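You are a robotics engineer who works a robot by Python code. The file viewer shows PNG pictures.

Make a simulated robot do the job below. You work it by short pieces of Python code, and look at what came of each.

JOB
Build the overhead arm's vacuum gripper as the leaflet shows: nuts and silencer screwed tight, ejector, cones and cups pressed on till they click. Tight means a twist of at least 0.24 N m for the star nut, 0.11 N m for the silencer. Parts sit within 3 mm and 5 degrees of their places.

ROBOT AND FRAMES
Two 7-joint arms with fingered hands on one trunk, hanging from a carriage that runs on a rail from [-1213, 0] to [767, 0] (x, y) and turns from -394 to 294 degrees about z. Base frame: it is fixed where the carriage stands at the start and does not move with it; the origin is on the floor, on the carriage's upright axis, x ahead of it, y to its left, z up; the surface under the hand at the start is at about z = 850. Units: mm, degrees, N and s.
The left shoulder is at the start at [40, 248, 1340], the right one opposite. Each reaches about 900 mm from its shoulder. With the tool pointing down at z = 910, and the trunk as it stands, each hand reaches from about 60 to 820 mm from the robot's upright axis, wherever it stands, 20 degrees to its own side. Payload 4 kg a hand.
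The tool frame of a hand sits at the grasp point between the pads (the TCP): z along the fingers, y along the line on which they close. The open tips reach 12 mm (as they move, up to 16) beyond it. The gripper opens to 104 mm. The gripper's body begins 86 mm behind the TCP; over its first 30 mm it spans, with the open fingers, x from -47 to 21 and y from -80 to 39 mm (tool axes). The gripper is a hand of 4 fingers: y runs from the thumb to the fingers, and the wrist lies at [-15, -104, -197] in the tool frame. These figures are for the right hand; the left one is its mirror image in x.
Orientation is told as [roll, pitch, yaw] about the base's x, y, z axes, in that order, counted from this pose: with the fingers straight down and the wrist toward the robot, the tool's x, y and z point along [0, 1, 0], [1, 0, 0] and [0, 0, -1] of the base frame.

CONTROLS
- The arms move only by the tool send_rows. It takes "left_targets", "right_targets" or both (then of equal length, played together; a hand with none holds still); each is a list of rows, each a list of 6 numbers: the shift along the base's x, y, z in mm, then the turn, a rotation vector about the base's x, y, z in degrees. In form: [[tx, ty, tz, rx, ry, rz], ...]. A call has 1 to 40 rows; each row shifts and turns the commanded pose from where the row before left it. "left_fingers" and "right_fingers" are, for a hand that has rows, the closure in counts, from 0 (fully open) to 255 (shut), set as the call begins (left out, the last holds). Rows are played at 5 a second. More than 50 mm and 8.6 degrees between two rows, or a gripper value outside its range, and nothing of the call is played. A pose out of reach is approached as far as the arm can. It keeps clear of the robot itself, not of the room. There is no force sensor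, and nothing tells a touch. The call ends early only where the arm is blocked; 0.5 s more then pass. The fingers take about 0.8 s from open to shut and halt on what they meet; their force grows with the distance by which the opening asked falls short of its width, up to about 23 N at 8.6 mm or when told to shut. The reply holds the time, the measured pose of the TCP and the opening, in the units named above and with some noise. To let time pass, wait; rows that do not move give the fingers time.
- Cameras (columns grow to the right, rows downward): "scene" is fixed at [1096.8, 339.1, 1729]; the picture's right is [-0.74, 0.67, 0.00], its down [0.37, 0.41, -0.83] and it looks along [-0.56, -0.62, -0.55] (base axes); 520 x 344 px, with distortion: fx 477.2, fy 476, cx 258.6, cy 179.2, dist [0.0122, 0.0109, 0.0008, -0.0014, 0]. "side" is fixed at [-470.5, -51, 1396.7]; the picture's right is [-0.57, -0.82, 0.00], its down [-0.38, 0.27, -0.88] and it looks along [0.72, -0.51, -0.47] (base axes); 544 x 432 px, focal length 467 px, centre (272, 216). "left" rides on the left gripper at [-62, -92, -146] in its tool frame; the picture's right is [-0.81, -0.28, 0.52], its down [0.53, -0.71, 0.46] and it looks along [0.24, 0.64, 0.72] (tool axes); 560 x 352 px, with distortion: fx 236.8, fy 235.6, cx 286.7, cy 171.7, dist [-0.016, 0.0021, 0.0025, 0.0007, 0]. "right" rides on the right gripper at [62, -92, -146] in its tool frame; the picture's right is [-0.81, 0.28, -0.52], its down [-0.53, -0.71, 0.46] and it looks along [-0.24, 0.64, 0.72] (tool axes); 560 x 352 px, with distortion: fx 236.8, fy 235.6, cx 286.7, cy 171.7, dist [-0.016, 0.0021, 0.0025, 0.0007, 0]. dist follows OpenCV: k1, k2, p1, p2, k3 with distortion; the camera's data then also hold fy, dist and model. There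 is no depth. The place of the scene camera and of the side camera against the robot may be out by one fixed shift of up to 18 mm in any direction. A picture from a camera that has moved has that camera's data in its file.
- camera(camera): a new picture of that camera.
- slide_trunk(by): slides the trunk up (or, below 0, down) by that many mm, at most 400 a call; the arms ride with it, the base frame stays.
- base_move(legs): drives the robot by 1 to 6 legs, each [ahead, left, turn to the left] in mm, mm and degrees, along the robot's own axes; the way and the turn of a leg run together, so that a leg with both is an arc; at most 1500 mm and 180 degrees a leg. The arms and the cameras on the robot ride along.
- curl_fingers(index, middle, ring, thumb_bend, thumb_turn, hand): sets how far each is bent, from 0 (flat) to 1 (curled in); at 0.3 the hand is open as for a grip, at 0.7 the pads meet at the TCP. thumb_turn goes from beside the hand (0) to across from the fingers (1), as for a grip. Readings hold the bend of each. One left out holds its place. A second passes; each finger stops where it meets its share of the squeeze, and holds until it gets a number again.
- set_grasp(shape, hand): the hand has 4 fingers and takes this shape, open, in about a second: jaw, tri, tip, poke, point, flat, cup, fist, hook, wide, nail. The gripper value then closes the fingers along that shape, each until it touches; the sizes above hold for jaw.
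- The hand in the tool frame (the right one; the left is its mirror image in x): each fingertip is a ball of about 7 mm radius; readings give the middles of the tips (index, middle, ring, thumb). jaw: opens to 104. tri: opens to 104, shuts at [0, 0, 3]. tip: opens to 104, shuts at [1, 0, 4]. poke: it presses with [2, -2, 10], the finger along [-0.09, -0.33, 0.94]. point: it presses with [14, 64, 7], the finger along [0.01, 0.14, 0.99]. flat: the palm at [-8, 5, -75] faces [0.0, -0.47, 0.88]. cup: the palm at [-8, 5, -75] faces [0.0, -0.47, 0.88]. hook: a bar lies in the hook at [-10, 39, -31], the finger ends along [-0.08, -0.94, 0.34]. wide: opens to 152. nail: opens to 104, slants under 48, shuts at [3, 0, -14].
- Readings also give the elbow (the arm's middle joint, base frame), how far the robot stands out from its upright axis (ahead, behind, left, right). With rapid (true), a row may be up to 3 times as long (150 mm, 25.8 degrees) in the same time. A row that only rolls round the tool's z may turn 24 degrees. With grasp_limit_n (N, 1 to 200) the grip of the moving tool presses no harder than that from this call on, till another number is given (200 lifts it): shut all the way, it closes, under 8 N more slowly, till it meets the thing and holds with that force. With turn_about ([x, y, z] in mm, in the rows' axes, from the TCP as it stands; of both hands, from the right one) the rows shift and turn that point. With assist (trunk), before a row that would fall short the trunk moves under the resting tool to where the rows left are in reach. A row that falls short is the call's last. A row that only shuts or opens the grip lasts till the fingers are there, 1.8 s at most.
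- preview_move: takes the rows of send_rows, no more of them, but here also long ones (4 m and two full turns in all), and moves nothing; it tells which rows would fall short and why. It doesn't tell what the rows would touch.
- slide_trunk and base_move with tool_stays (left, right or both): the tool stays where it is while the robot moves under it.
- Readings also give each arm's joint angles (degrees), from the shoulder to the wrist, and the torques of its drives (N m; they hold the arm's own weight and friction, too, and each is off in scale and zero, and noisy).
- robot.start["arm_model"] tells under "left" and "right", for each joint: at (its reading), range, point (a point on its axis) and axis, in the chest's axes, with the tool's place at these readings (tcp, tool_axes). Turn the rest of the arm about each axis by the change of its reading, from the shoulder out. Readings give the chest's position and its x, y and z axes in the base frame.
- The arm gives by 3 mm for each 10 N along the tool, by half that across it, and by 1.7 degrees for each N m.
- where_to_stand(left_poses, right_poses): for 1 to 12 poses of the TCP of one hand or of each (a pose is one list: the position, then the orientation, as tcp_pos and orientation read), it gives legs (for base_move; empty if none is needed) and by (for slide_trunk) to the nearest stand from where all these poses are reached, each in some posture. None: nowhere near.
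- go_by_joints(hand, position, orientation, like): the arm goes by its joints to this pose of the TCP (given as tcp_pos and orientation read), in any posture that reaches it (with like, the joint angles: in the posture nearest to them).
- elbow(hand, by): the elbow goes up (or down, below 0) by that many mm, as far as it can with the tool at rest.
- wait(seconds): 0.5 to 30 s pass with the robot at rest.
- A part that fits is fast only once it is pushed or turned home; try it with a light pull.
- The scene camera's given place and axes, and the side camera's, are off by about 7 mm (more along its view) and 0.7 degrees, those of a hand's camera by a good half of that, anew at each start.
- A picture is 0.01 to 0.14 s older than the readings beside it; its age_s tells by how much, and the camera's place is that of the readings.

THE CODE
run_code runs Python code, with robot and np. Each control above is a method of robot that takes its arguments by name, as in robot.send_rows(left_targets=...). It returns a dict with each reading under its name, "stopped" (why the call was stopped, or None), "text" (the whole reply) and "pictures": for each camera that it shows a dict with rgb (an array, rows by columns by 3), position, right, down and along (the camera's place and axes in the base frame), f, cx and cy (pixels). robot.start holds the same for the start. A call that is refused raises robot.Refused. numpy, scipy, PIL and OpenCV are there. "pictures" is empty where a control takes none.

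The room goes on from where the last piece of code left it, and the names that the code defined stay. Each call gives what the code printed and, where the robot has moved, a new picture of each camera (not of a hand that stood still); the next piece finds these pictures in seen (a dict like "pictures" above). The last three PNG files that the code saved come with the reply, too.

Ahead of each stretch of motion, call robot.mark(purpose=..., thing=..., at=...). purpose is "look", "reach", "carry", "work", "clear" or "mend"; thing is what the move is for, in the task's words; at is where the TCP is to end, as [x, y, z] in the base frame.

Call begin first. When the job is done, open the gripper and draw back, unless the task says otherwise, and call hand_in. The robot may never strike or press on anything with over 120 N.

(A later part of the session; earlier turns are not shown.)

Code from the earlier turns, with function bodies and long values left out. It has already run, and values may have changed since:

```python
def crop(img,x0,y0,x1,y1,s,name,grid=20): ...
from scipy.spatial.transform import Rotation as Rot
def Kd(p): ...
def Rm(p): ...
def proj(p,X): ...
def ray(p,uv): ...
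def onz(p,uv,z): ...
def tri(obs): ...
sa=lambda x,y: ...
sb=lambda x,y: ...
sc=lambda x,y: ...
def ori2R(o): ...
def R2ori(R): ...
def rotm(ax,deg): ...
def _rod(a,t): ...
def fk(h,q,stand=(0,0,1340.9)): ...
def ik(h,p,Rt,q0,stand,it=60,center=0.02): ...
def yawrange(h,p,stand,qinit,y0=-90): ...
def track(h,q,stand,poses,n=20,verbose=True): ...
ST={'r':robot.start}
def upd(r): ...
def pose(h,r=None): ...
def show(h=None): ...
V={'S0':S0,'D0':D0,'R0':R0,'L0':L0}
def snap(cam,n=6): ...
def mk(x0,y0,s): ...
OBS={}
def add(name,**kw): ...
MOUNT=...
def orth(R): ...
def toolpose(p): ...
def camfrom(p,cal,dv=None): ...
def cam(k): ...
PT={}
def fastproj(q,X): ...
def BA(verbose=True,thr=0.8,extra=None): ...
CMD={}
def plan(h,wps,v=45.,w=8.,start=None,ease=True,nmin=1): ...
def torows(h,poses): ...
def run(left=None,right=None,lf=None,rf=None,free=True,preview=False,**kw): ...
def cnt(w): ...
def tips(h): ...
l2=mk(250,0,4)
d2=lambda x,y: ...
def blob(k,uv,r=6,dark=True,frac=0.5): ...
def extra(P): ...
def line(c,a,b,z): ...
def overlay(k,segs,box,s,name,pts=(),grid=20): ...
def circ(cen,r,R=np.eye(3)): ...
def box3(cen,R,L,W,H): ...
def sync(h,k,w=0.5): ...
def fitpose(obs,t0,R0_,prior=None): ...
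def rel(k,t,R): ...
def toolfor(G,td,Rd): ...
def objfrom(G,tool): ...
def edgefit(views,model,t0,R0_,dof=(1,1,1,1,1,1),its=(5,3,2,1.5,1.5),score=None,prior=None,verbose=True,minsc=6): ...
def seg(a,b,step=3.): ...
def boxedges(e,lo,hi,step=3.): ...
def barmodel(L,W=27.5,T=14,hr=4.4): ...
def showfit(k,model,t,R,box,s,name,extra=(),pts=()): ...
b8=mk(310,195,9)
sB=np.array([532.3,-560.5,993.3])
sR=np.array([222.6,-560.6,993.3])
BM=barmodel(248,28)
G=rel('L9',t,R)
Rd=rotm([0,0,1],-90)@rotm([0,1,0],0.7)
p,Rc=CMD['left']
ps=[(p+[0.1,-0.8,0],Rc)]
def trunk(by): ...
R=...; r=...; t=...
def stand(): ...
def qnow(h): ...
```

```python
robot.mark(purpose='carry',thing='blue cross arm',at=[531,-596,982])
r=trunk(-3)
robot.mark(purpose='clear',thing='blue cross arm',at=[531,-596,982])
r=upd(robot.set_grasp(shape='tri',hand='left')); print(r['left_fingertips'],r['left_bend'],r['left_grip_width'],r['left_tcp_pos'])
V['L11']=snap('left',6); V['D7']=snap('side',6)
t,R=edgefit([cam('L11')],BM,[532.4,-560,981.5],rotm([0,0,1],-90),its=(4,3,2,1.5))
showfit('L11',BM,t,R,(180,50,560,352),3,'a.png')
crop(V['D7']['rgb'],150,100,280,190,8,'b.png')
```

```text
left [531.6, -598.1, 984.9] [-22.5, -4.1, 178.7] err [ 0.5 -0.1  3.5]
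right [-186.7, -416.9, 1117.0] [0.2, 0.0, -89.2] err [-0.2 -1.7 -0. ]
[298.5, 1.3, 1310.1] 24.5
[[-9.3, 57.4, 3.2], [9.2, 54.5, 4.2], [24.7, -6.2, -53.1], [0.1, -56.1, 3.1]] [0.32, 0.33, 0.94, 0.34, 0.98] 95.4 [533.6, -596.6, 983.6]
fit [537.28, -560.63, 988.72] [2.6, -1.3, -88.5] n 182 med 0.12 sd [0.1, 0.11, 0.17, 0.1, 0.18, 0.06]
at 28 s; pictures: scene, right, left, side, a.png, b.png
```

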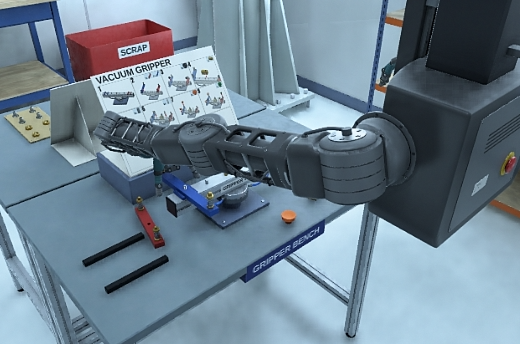

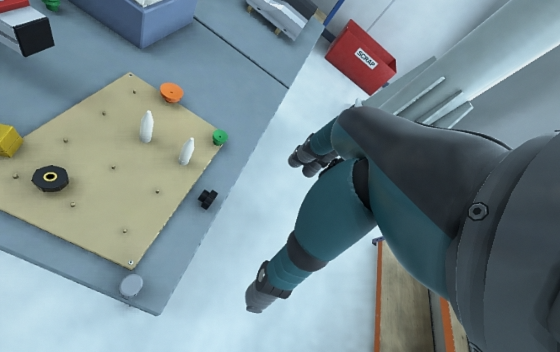

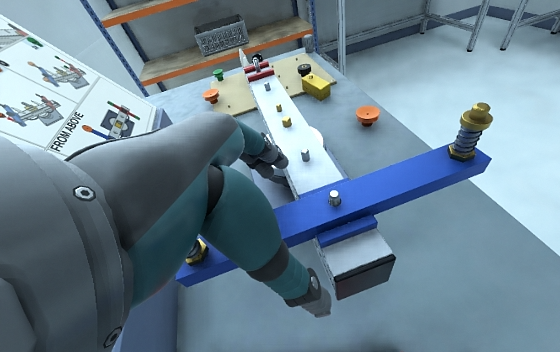

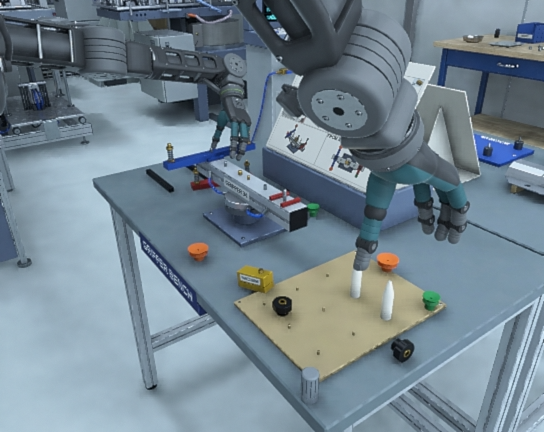

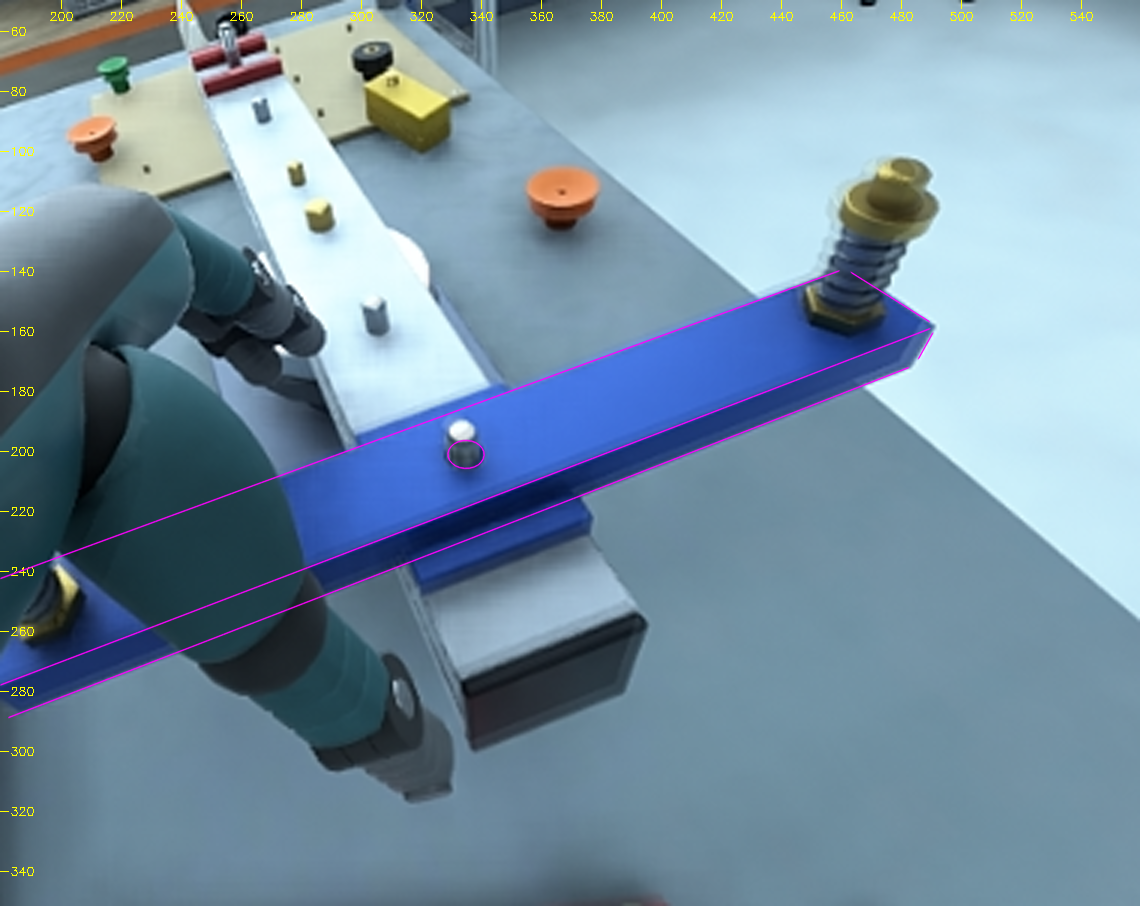

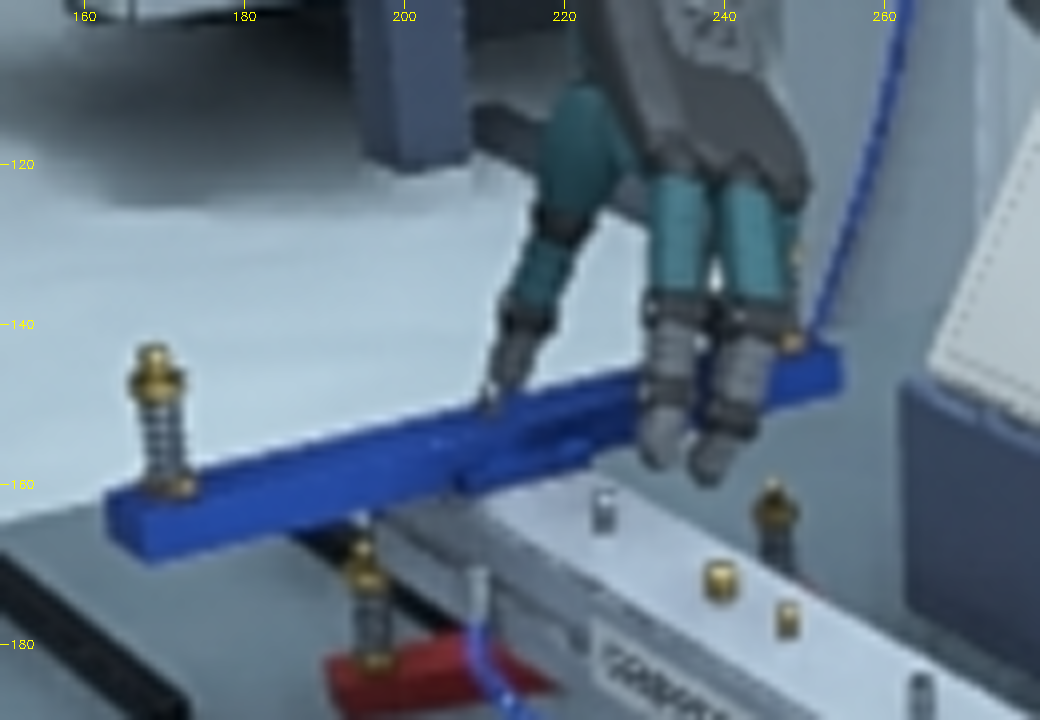

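```python
V['L11']=snap('left',6); V['D7']=snap('side',6); V['S7']=snap('scene',6)
print(V['L11']['position'],V['L10']['position'])
V['L11']['tool']=(lambda p:(p['position']-(Rm(p).T@orth(MOUNT['left'][1]))@MOUNT['left'][0],Rm(p).T@orth(MOUNT['left'][1])))(V['L11']); print(V['L11']['tool'][0])
t,R=edgefit([cam('L11')],BM,[532.4,-560,983],rotm([0,0,1],-90),its=(4,3,2,1.5))
t,R=edgefit([cam('L11'),cam('D7')],BM,t,R,its=(2,1.5))
showfit('L11',BM,t,R,(260,130,440,310),6,'a.png',extra=[circ(sB,2.7)]+box3([377.5,-560.5,967],np.eye(3),406,42,42))
crop(V['S7']['rgb'],140,140,260,240,9,'b.png')
```

```text
[ 634.5 -597.9 1135.3] [ 633.8 -598.1 1138.4]
[ 531.1 -596.7  982.7]
fit [535.87, -561.06, 988.33] [2.6, -1.3, -88.4] n 178 med 0.13 sd [0.1, 0.12, 0.17, 0.11, 0.18, 0.06]
fit [535.71, -560.5, 988.15] [2.1, -2.2, -87.9] n 372 med 0.43 sd [0.07, 0.11, 0.11, 0.08, 0.19, 0.05]
at 33 s; pictures: a.png, b.png
```

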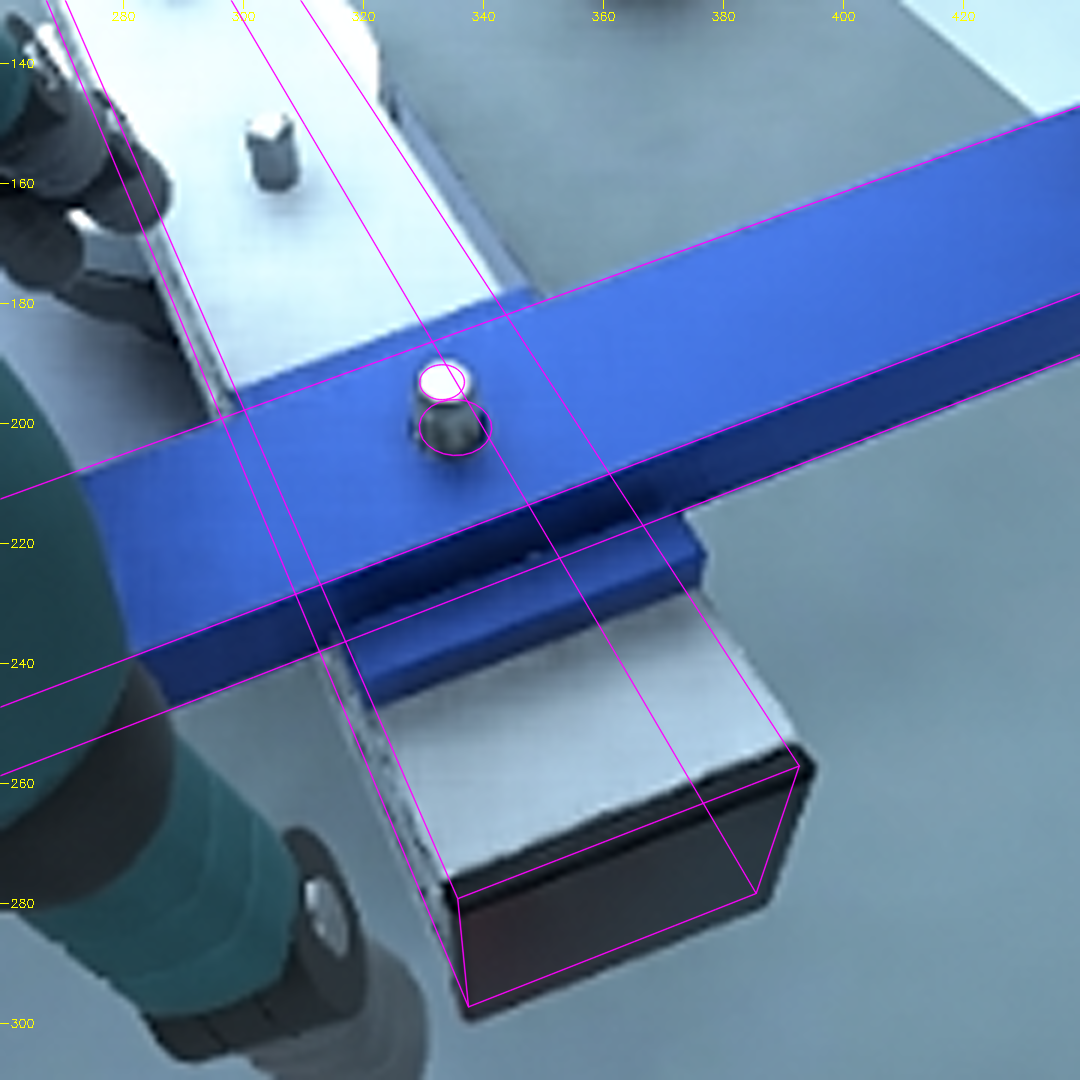

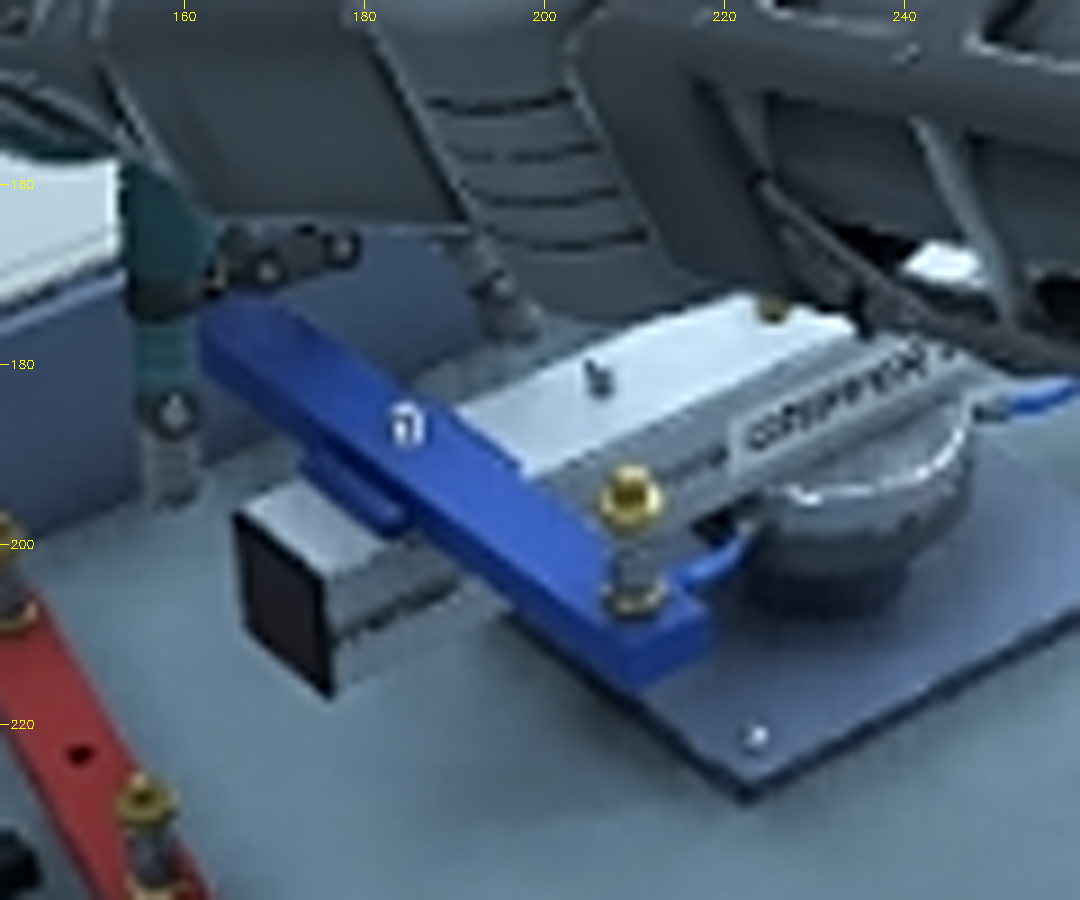

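```python
CMD['left'][0]=np.array([531.2,-596.9,982.7])
Hr=np.array([616.4,-631.2,864.7]); angR=np.degrees(np.arctan2(*(PT['rednip2']-PT['rednip1'])[1::-1])); print(angR)
yR=angR-90+360
ps=plan('left',[([531,-593,1008],[-19,-3.5,178.7]),([560,-600,1025],[-9,-1,174]),([Hr[0],Hr[1],1000],[0,0,yR])],v=30,w=7)
r=run(left=ps,preview=True)
if 'every row' in r['text']:
    robot.mark(purpose='reach',thing='red cross arm',at=[Hr[0],Hr[1],863])
    r=run(left=ps,lf=cnt(48)); print(r['left_fingertips'])
    V['L12']=snap('left',6); V['D8']=snap('side',6); V['S8']=snap('scene',6)
    RM=barmodel(178,28)
    t,R=edgefit([cam('L12')],RM,Hr,rotm([0,0,1],angR),dof=(1,1,0,0,0,1),its=(4,3,2,1.5))
    t2,R2=edgefit([cam('L12'),cam('D8')],BM,[532.4,-560,983],rotm([0,0,1],-90),its=(4,3,2,1.5))
    showfit('L12',RM,t,R,(180,0,560,352),3,'a.png')
    showfit('D8',BM,t2,R2,(150,110,280,200),8,'b.png')
```

```text
-102.83377018370565
every row is in reach
left fingertips at the last pose, as now bent (base frame): [[560.0, -609.0, 997.0], [555.0, -626.0, 996.0], [616.0, -657.0, 1056.0], [673.0, -644.0, 999.0]]
left at [ 615.  -631.2  998.6] [0.0, 0.2, 167.3] err [-1.4 -0.  -1.4] [-0.04, -0.2, 0.13] w 48.0 q [73, 30, -67, 35, 106, -94, -101] rows 7 t 37.3
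[[-8.9, 31.1, 4.6], [8.9, 31.2, 4.6], [26.0, -7.3, -55.4], [-0.4, -32.2, 2.8]]
fit [615.96, -632.78, 864.7] [0.0, 0.0, -103.2] n 167 med 0.17 sd [0.04, 0.1, 0.05]
fit [532.87, -560.33, 983.73] [0.5, -0.1, -89.1] n 392 med 0.22 sd [0.08, 0.11, 0.06, 0.05, 0.19, 0.07]
at 37 s; pictures: scene, left, side, a.png, b.png
```

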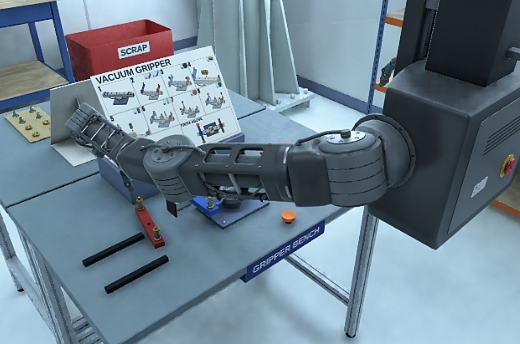

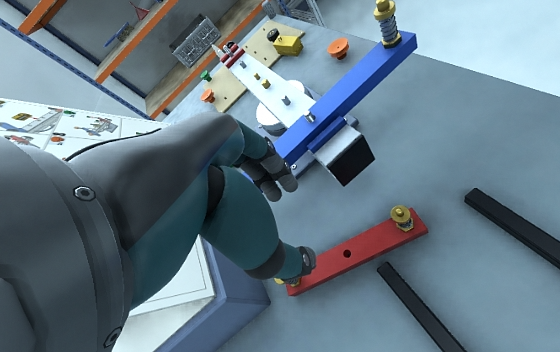

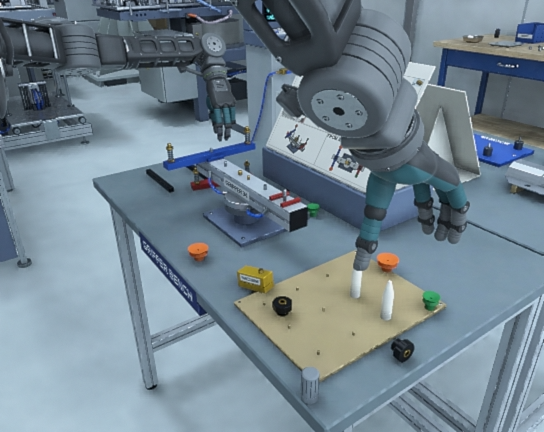

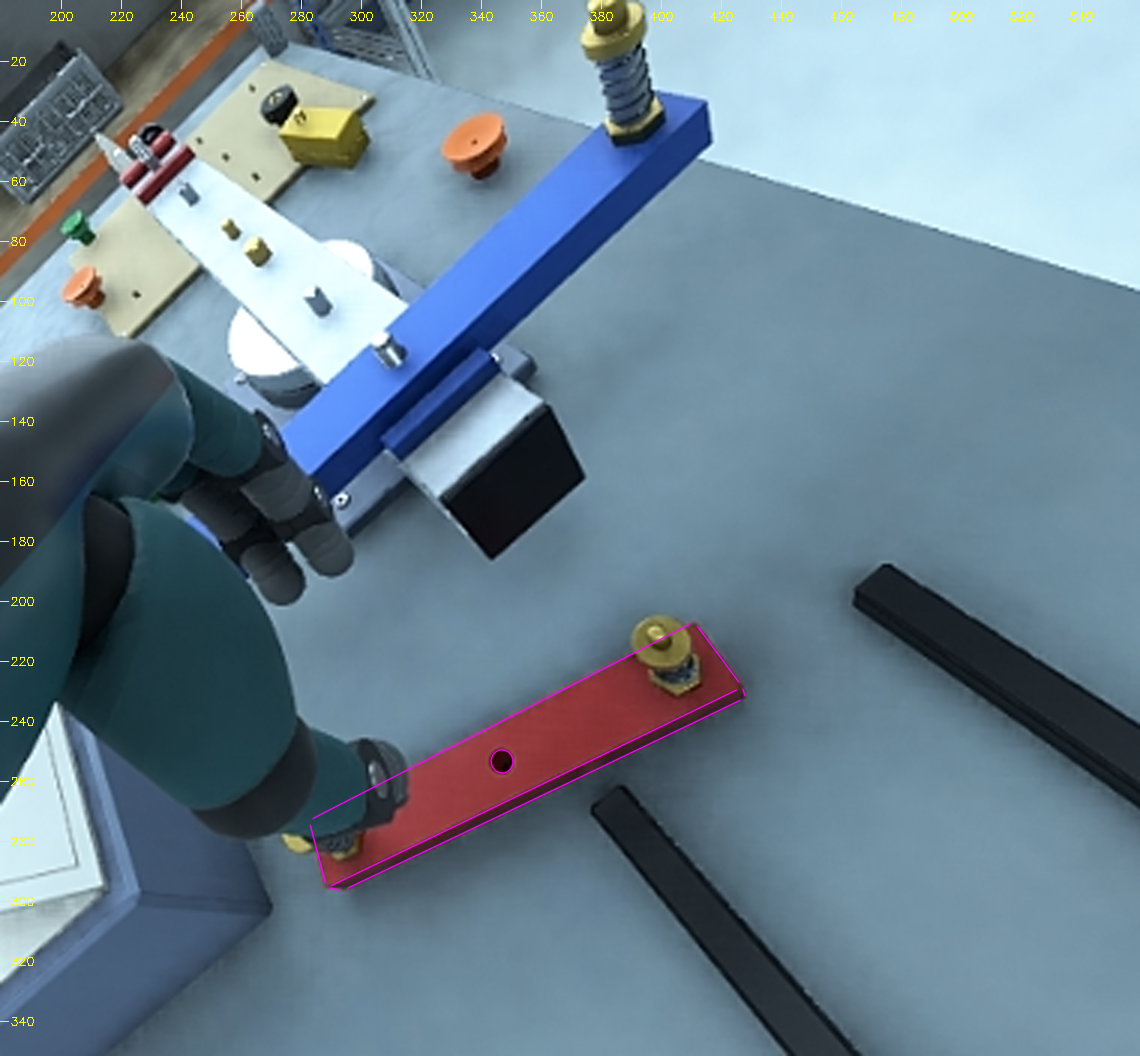

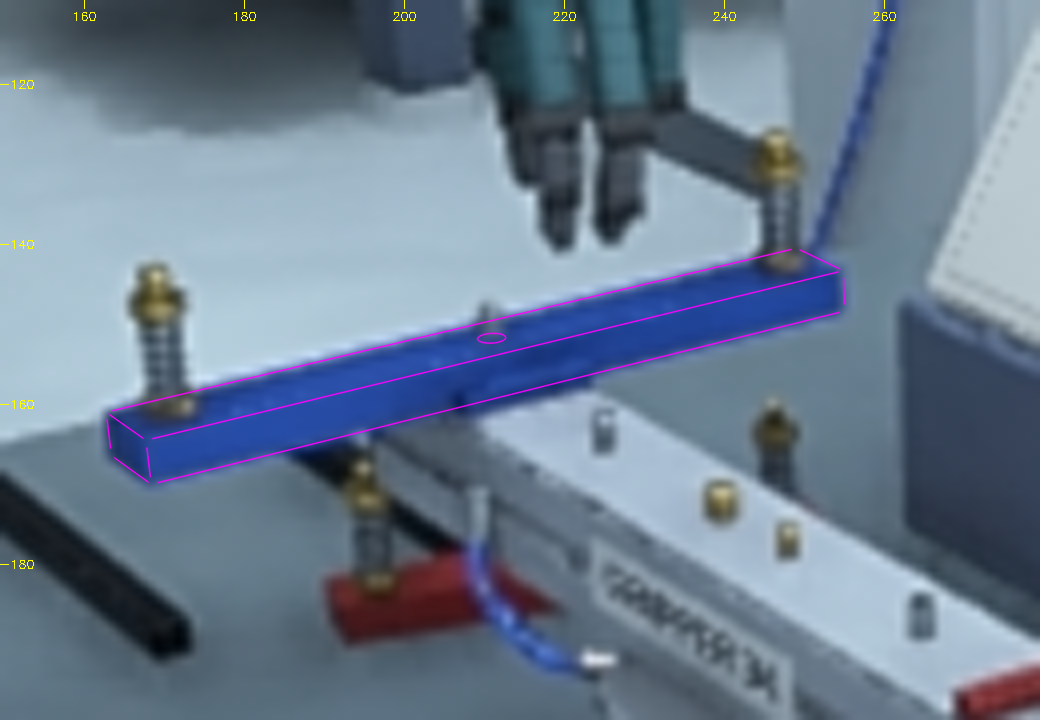

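```python
c=cam('L12'); m=mk(180,0,3)
Hr,Rr=t.copy(),R.copy()
for uv in ((591,806),(622,786),(785,1055),(858,1055)):
    X=onz(c,m(*uv),860); print(X,Rr.T@(X-Hr))
add('redhole',L12=blob('L12',m(501,761),7)); add('rednip1',L12=m(656,628)); add('capBF2',L12=m(585,476)); add('orange1',L12=m(474,142)); add('studB_top',L12=m(382,339))
add('capTF2n',L12=m(548,404),L8=b8(866,779),L2=l2(753,159),L7=m(486,215))
add('capTB2n',L12=m(441,500),L8=b8(421,973),L7=m(474,149))
add('capBB2',L12=m(492,559),L8=b8(499,1058))
BA(extra=extra,verbose=False)
for k in ('capTF2n','capTB2n','capBB2','capBF2','capTF','capTB','capBF','studB_top','redhole','plinthBR','peg1'): print(k,PT[k],{v:np.round(proj(cam(v),PT[k])[0]-uv,1).tolist() for v,uv in OBS[k].items()})
```

```text
[ 647.1 -617.3  860. ] [-22.2  26.8  -4.7]
[ 648.5 -603.9  860. ] [-35.5  25.1  -4.7]
[ 729.6 -619.6  860. ] [-38.7 107.7  -4.7]
[ 738.4 -603.7  860. ] [-56.2 112.6  -4.7]
cost 78.4 n 231
scene [-14.68, 0.93, -11.48, 0.7, 0.18, 0.6] sd [2.74, 2.96, 4.47, 0.17, 0.12, 0.12]
side [-0.36, 2.92, -12.34, 0.26, -0.55, -0.05] sd [1.37, 1.45, 2.54, 0.11, 0.07, 0.07]
left [0.9, 1.21, -0.3, 0.08, -0.04, -0.18] sd [0.48, 0.46, 1.73, 0.07, 0.07, 0.07]
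right [-1.36, -0.48, -0.53, -0.03, 0.03, 0.46] sd [1.18, 0.92, 1.82, 0.12, 0.14, 0.09]
capTF2n [ 580.6 -538.2  967.7] {'L12': [0.4, 0.2], 'L8': [-0.2, -0.7], 'L2': [-0.7, 0.3], 'L7': [0.4, -0.6]}
capTB2n [ 581.3 -582.3  968.5] {'L12': [0.4, 0.3], 'L8': [0.1, 0.0], 'L7': [0.3, -0.6]}
capBB2 [ 581.3 -582.1  923.7] {'L12': [0.0, -0.0], 'L8': [-0.0, 0.0]}
capBF2 [ 581.1 -538.5  923.8] {'L2': [0.3, -0.0], 'L7': [-0.0, -0.1], 'L3': [-0.0, -0.0], 'L6': [-0.4, 0.2], 'L8': [-0.0, -0.0], 'L12': [-0.1, 0.1]}
capTF [ 176.3 -538.8  967.5] {'D0': [0.0, -0.3], 'R1': [-0.2, 0.5], 'L1': [-0.2, -0.3]}
capTB [ 174.7 -582.   968.2] {'D0': [0.5, -0.6], 'R1': [-0.3, 0.8], 'L1': [-0.2, -0.1]}
capBF [ 174.1 -538.2  925.1] {'D0': [0.3, 0.4], 'R1': [-0.1, -0.4], 'L1': [0.2, 0.0]}
studB_top [ 531.9 -560.3  993. ] {'S0': [-0.0, 0.4], 'D0': [0.0, -0.0], 'R0': [0.8, -0.4], 'L1': [-0.1, 0.1], 'L7': [0.2, 0.8], 'L8': [-0.0, 0.0], 'L12': [-0.9, -0.4]}
redhole [ 616.1 -632.1  864.1] {'L2': [-0.1, 0.1], 'S0': [-0.1, 0.1], 'L3': [0.1, 0.1], 'L7': [-0.3, 0.3], 'L6': [0.1, -0.3], 'L5': [0.1, -0.3], 'L12': [0.2, -0.1]}
plinthBR [ 159.7 -760.5  850. ] {'D0': [-0.1, 0.1], 'R1': [0.1, 0.0], 'S0': [-0.1, -0.2]}
peg1 [  87.2 -490.5  858.9] {'D0': [0.1, -0.0], 'R1': [-0.1, -0.0], 'L1': [0.1, -0.2], 'L8': [0.2, 0.1]}
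at 37 s; pictures: none, as the robot has not moved
```

```python
Hr,Rr=edgefit([cam('L12')],RM,[616,-632.3,864.3],rotm([0,0,1],angR),dof=(1,1,0,0,0,1),its=(2,1.5))
sync('left','L12',0.6)
robot.mark(purpose='reach',thing='red cross arm',at=[Hr[0],Hr[1],863])
r=trunk(-100)
V['L13']=snap('left',6)
t,R=edgefit([cam('L13')],RM,Hr,Rr,dof=(1,1,0,0,0,1),its=(4,3,2,1.5)); print(cam('L13')['tool'][0]-CMD['left'][0])
showfit('L13',RM,t,R,(180,50,560,352),3,'a.png')
```

```text
fit [616.3, -632.09, 864.3] [0.0, 0.0, -103.2] n 166 med 0.17 sd [0.05, 0.11, 0.05]
left [616.1, -630.8, 900.5] [0.0, 0.2, 167.3] err [0.1 0.6 0.9]
right [-186.7, -415.7, 1017.5] [0.2, 0.0, -89.2] err [-0.2 -0.5  0.5]
[299.3, 0.2, 1209.3] 39.1
fit [616.29, -632.16, 864.3] [0.0, 0.0, -103.1] n 144 med 0.33 sd [0.05, 0.09, 0.06]
[-0.1  0.1  1.2]
at 39 s; pictures: scene, right, left, side, a.png
```

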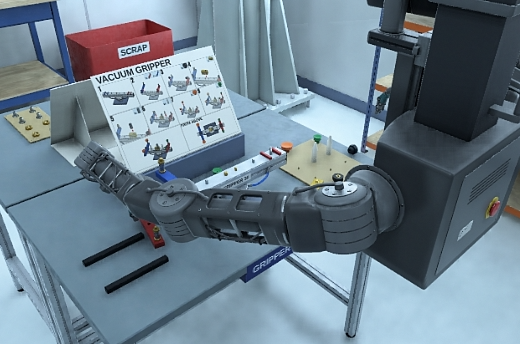

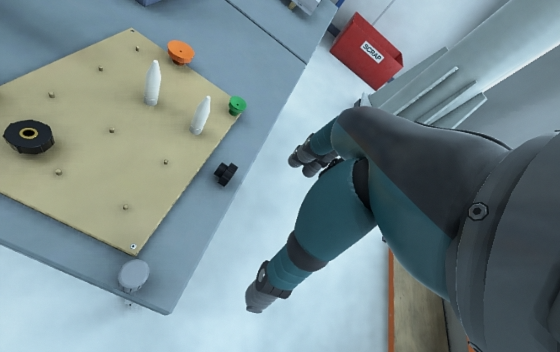

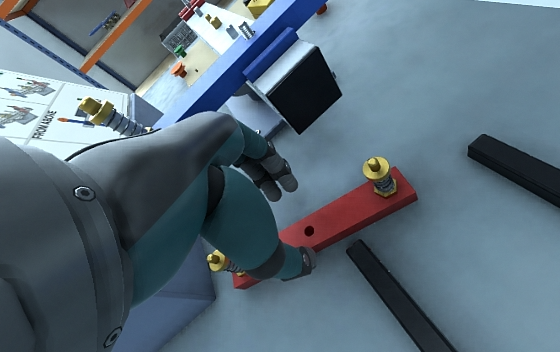

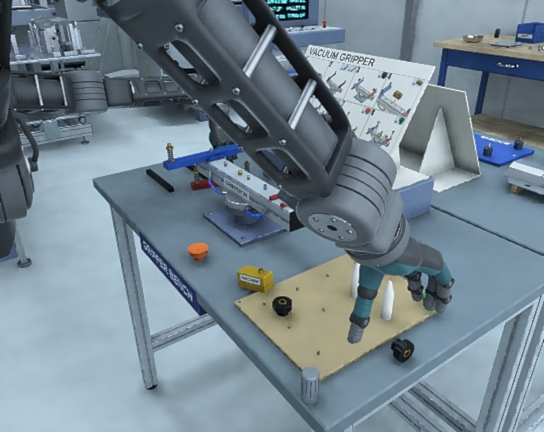

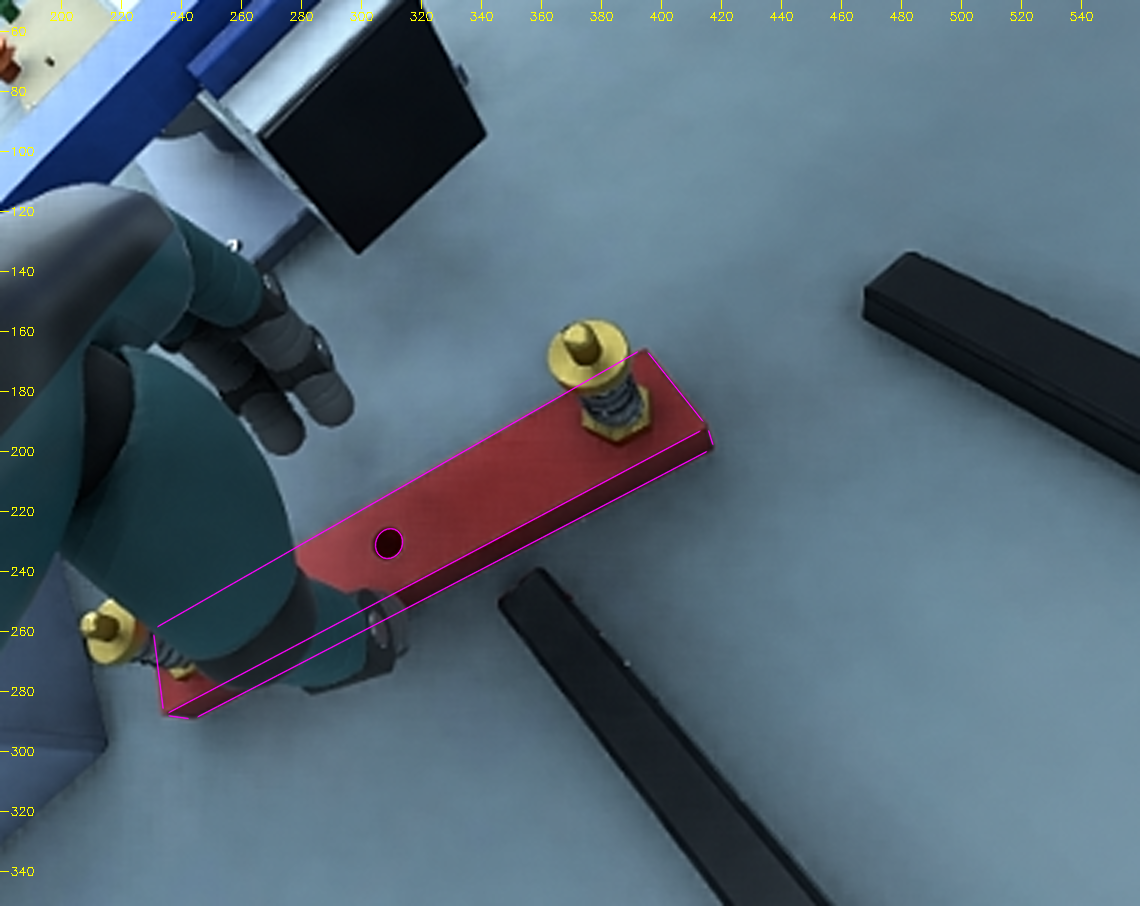

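```python
V['R2']=snap('right',8)
sync('left','L13',0.5)
Hr=t; yR=-103.1-90
robot.mark(purpose='reach',thing='red cross arm',at=[Hr[0],Hr[1],863])
ps=plan('left',[([Hr[0],Hr[1],880],[0,0,yR]),([Hr[0],Hr[1],862.8],None)],v=14,ease=False)
r=run(left=ps,preview=True)
if 'every row' in r['text']:
    r=run(left=ps)
    r=run(left=[tuple(CMD['left'])],lf=255); print(r['left_fingertips'])
    V['L14']=snap('left',3)
    t,R=edgefit([cam('L14')],RM,Hr,Rr,dof=(1,1,0,0,0,1),its=(4,3,2,1.5)); G=rel('L14',t,R); print(G[0])
    robot.mark(purpose='carry',thing='red cross arm',at=[Hr[0]+6,Hr[1],900])
    r=run(left=plan('left',[([Hr[0]+6,Hr[1],900],None)],v=20)); print(r['left_fingertips'])
    V['L15']=snap('left',6)
    t,R=edgefit([cam('L15')],RM,*objfrom(G,cam('L15')['tool']),its=(6,4,3,2,1.5)); G2=rel('L15',t,R); print(G2[0],Rot.from_matrix(G2[1]@G[1].T).as_rotvec()*57.3)
    showfit('L15',RM,t,R,(180,50,560,352),3,'a.png')
```

```text
every row is in reach
left fingertips at the last pose, as now bent (base frame): [[587.0, -616.0, 858.0], [582.0, -633.0, 858.0], [616.0, -658.0, 917.0], [646.0, -639.0, 859.0]]
left at [ 613.8 -630.8  862. ] [-0.2, 0.1, 166.8] err [-2.5  1.4 -0.8] [0.17, -0.14, -0.1] w 47.9 q [71, 26, -68, 27, 106, -92, -107] rows 3 t 40.1
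left at [ 615.  -630.4  861.2] [-0.1, 0.2, 166.8] err [-1.3  1.8 -1.6] [0.05, -0.22, -0.1] w 24.3 q [71, 26, -68, 27, 106, -92, -107] rows 1 t 41.6
[[-10.0, 17.8, 4.1], [8.9, 17.4, 4.2], [25.1, -6.8, -56.4], [-0.1, -19.5, 3.1]]
fit [616.64, -631.71, 864.3] [0.0, 0.0, -103.1] n 143 med 0.37 sd [0.05, 0.07, 0.05]
[ 0.7 -1.1 -2.5]
left at [ 621.8 -630.8  899.2] [-0.3, -0.2, 166.9] err [-0.5  1.4 -0.8] [0.34, 0.13, -0.0] w 19.8 q [73, 29, -66, 32, 105, -95, -104] rows 4 t 43.0
[[-10.2, 16.4, 4.1], [7.4, 17.6, 3.9], [25.0, -3.3, -66.7], [-0.1, -19.5, 3.1]]
fit [623.68, -631.32, 902.16] [2.4, 0.8, -105.3] n 138 med 0.15 sd [0.08, 0.07, 0.14, 0.15, 0.24, 0.09]
[ 0.2 -2.  -3.1] [ 2.7 -0.5  2.3]
at 43 s; pictures: scene, left, side, a.png
```

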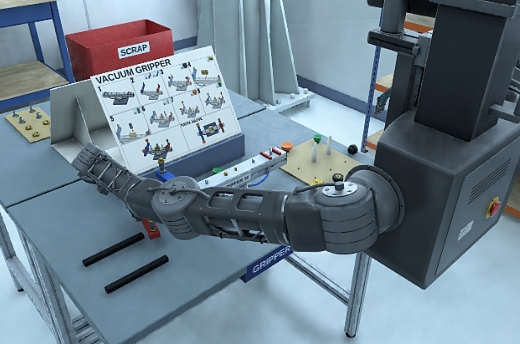

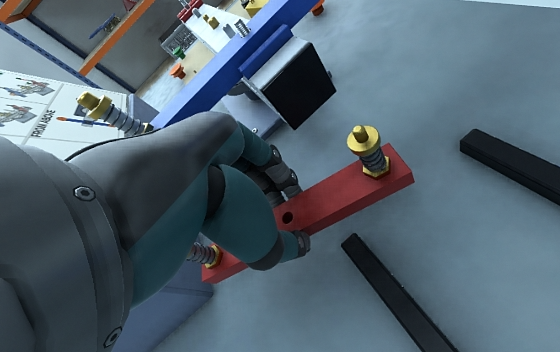

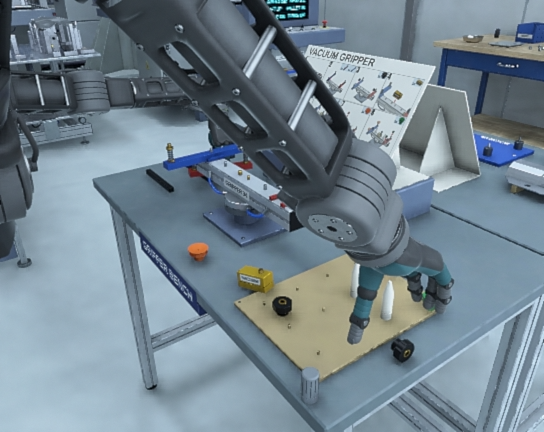

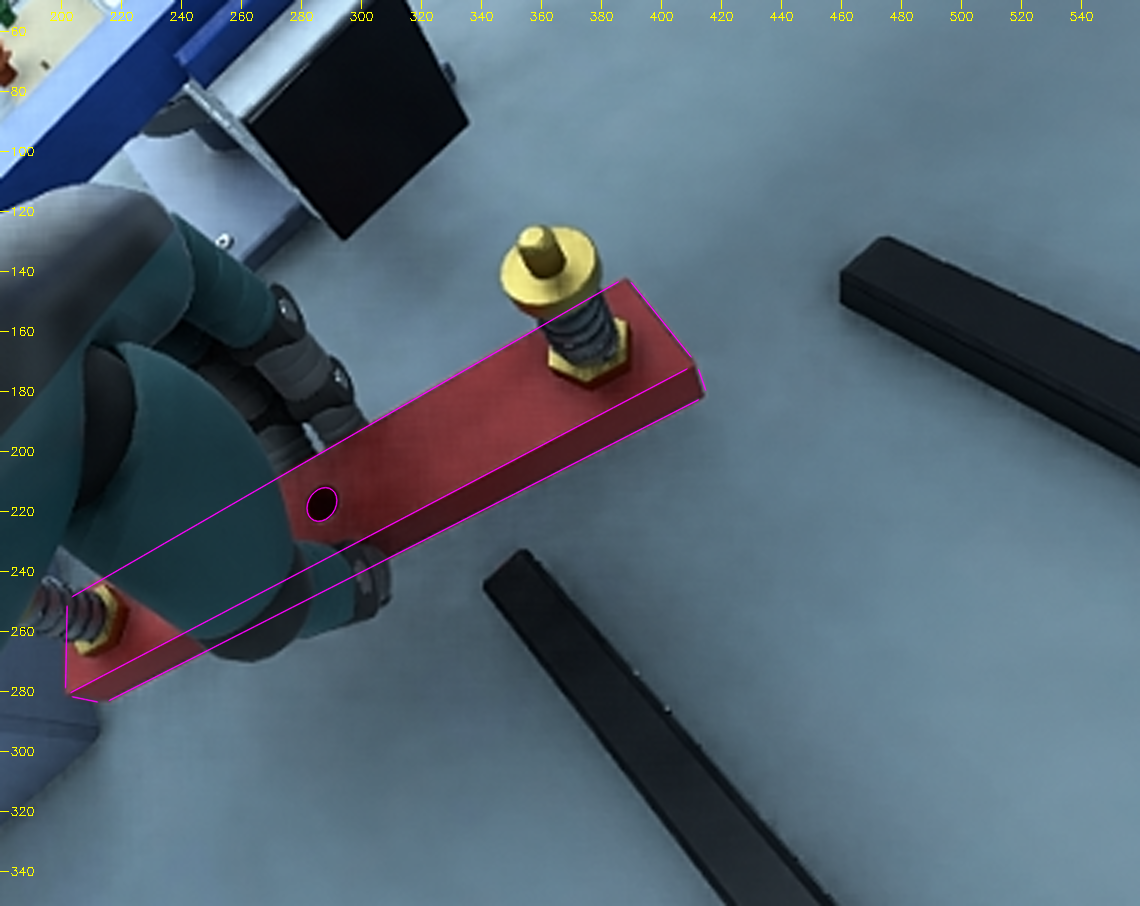

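```python
G=G2; sync('left','L15',0.5)
robot.mark(purpose='carry',thing='red cross arm',at=[222.6,-560.5,985])
r=trunk(130)
Rd=rotm([0,0,1],-90)
ps=plan('left',[toolfor(G,[605,-605,1065],rotm([0,0,1],-101)),toolfor(G,[400,-562,1068],rotm([0,0,1],-93)),toolfor(G,[sR[0],sR[1],1040],Rd)],v=42,w=6)
r=run(left=ps,preview=True)
if 'every row' in r['text']:
    r=run(left=ps); print(r['left_fingertips'])
    V['L16']=snap('left',6); V['D9']=snap('side',6)
    t,R=edgefit([cam('L16')],RM,*objfrom(G,cam('L16')['tool']),its=(6,4,3,2,1.5)); G2=rel('L16',t,R); print(G2[0],Rot.from_matrix(G2[1]@G[1].T).as_rotvec()*57.3)
    showfit('L16',RM,t,R,(180,50,480,352),4,'a.png',extra=[circ(sR,2.7),circ(sR-[0,0,25],4)])
    showfit('D9',RM,t,R,(220,120,350,240),8,'b.png')
```

```text
left [622.0, -631.9, 1027.8] [-0.3, -0.2, 167.0] err [-0.  -0.5 -1.7]
right [-186.5, -415.5, 1146.6] [0.2, 0.0, -89.1] err [-0.  -0.3 -0.4]
[299.9, -1.1, 1337.5] 45.2
every row is in reach
left fingertips at the last pose, as now bent (base frame): [[202.0, -551.0, 1033.0], [203.0, -568.0, 1033.0], [227.0, -585.0, 1102.0], [239.0, -559.0, 1032.0]]
left at [ 218.4 -560.4 1035.3] [0.3, -2.5, -178.0] err [-2.1  0.1 -1.7] [0.05, -0.03, -0.2] w 19.2 q [68, 13, -75, 71, 91, -60, -41] rows 12 t 48.0
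[[-10.2, 16.4, 4.1], [7.7, 17.7, 3.8], [25.0, -3.3, -66.7], [-2.6, -20.8, 2.9]]
fit [221.3, -560.06, 1038.12] [0.0, 0.6, -86.7] n 143 med 0.21 sd [0.11, 0.09, 0.17, 0.17, 0.24, 0.1]
[-0.2 -2.2 -2.5] [ 0.  -0.3 -3.5]
at 48 s; pictures: scene, right, left, side, a.png, b.png
```

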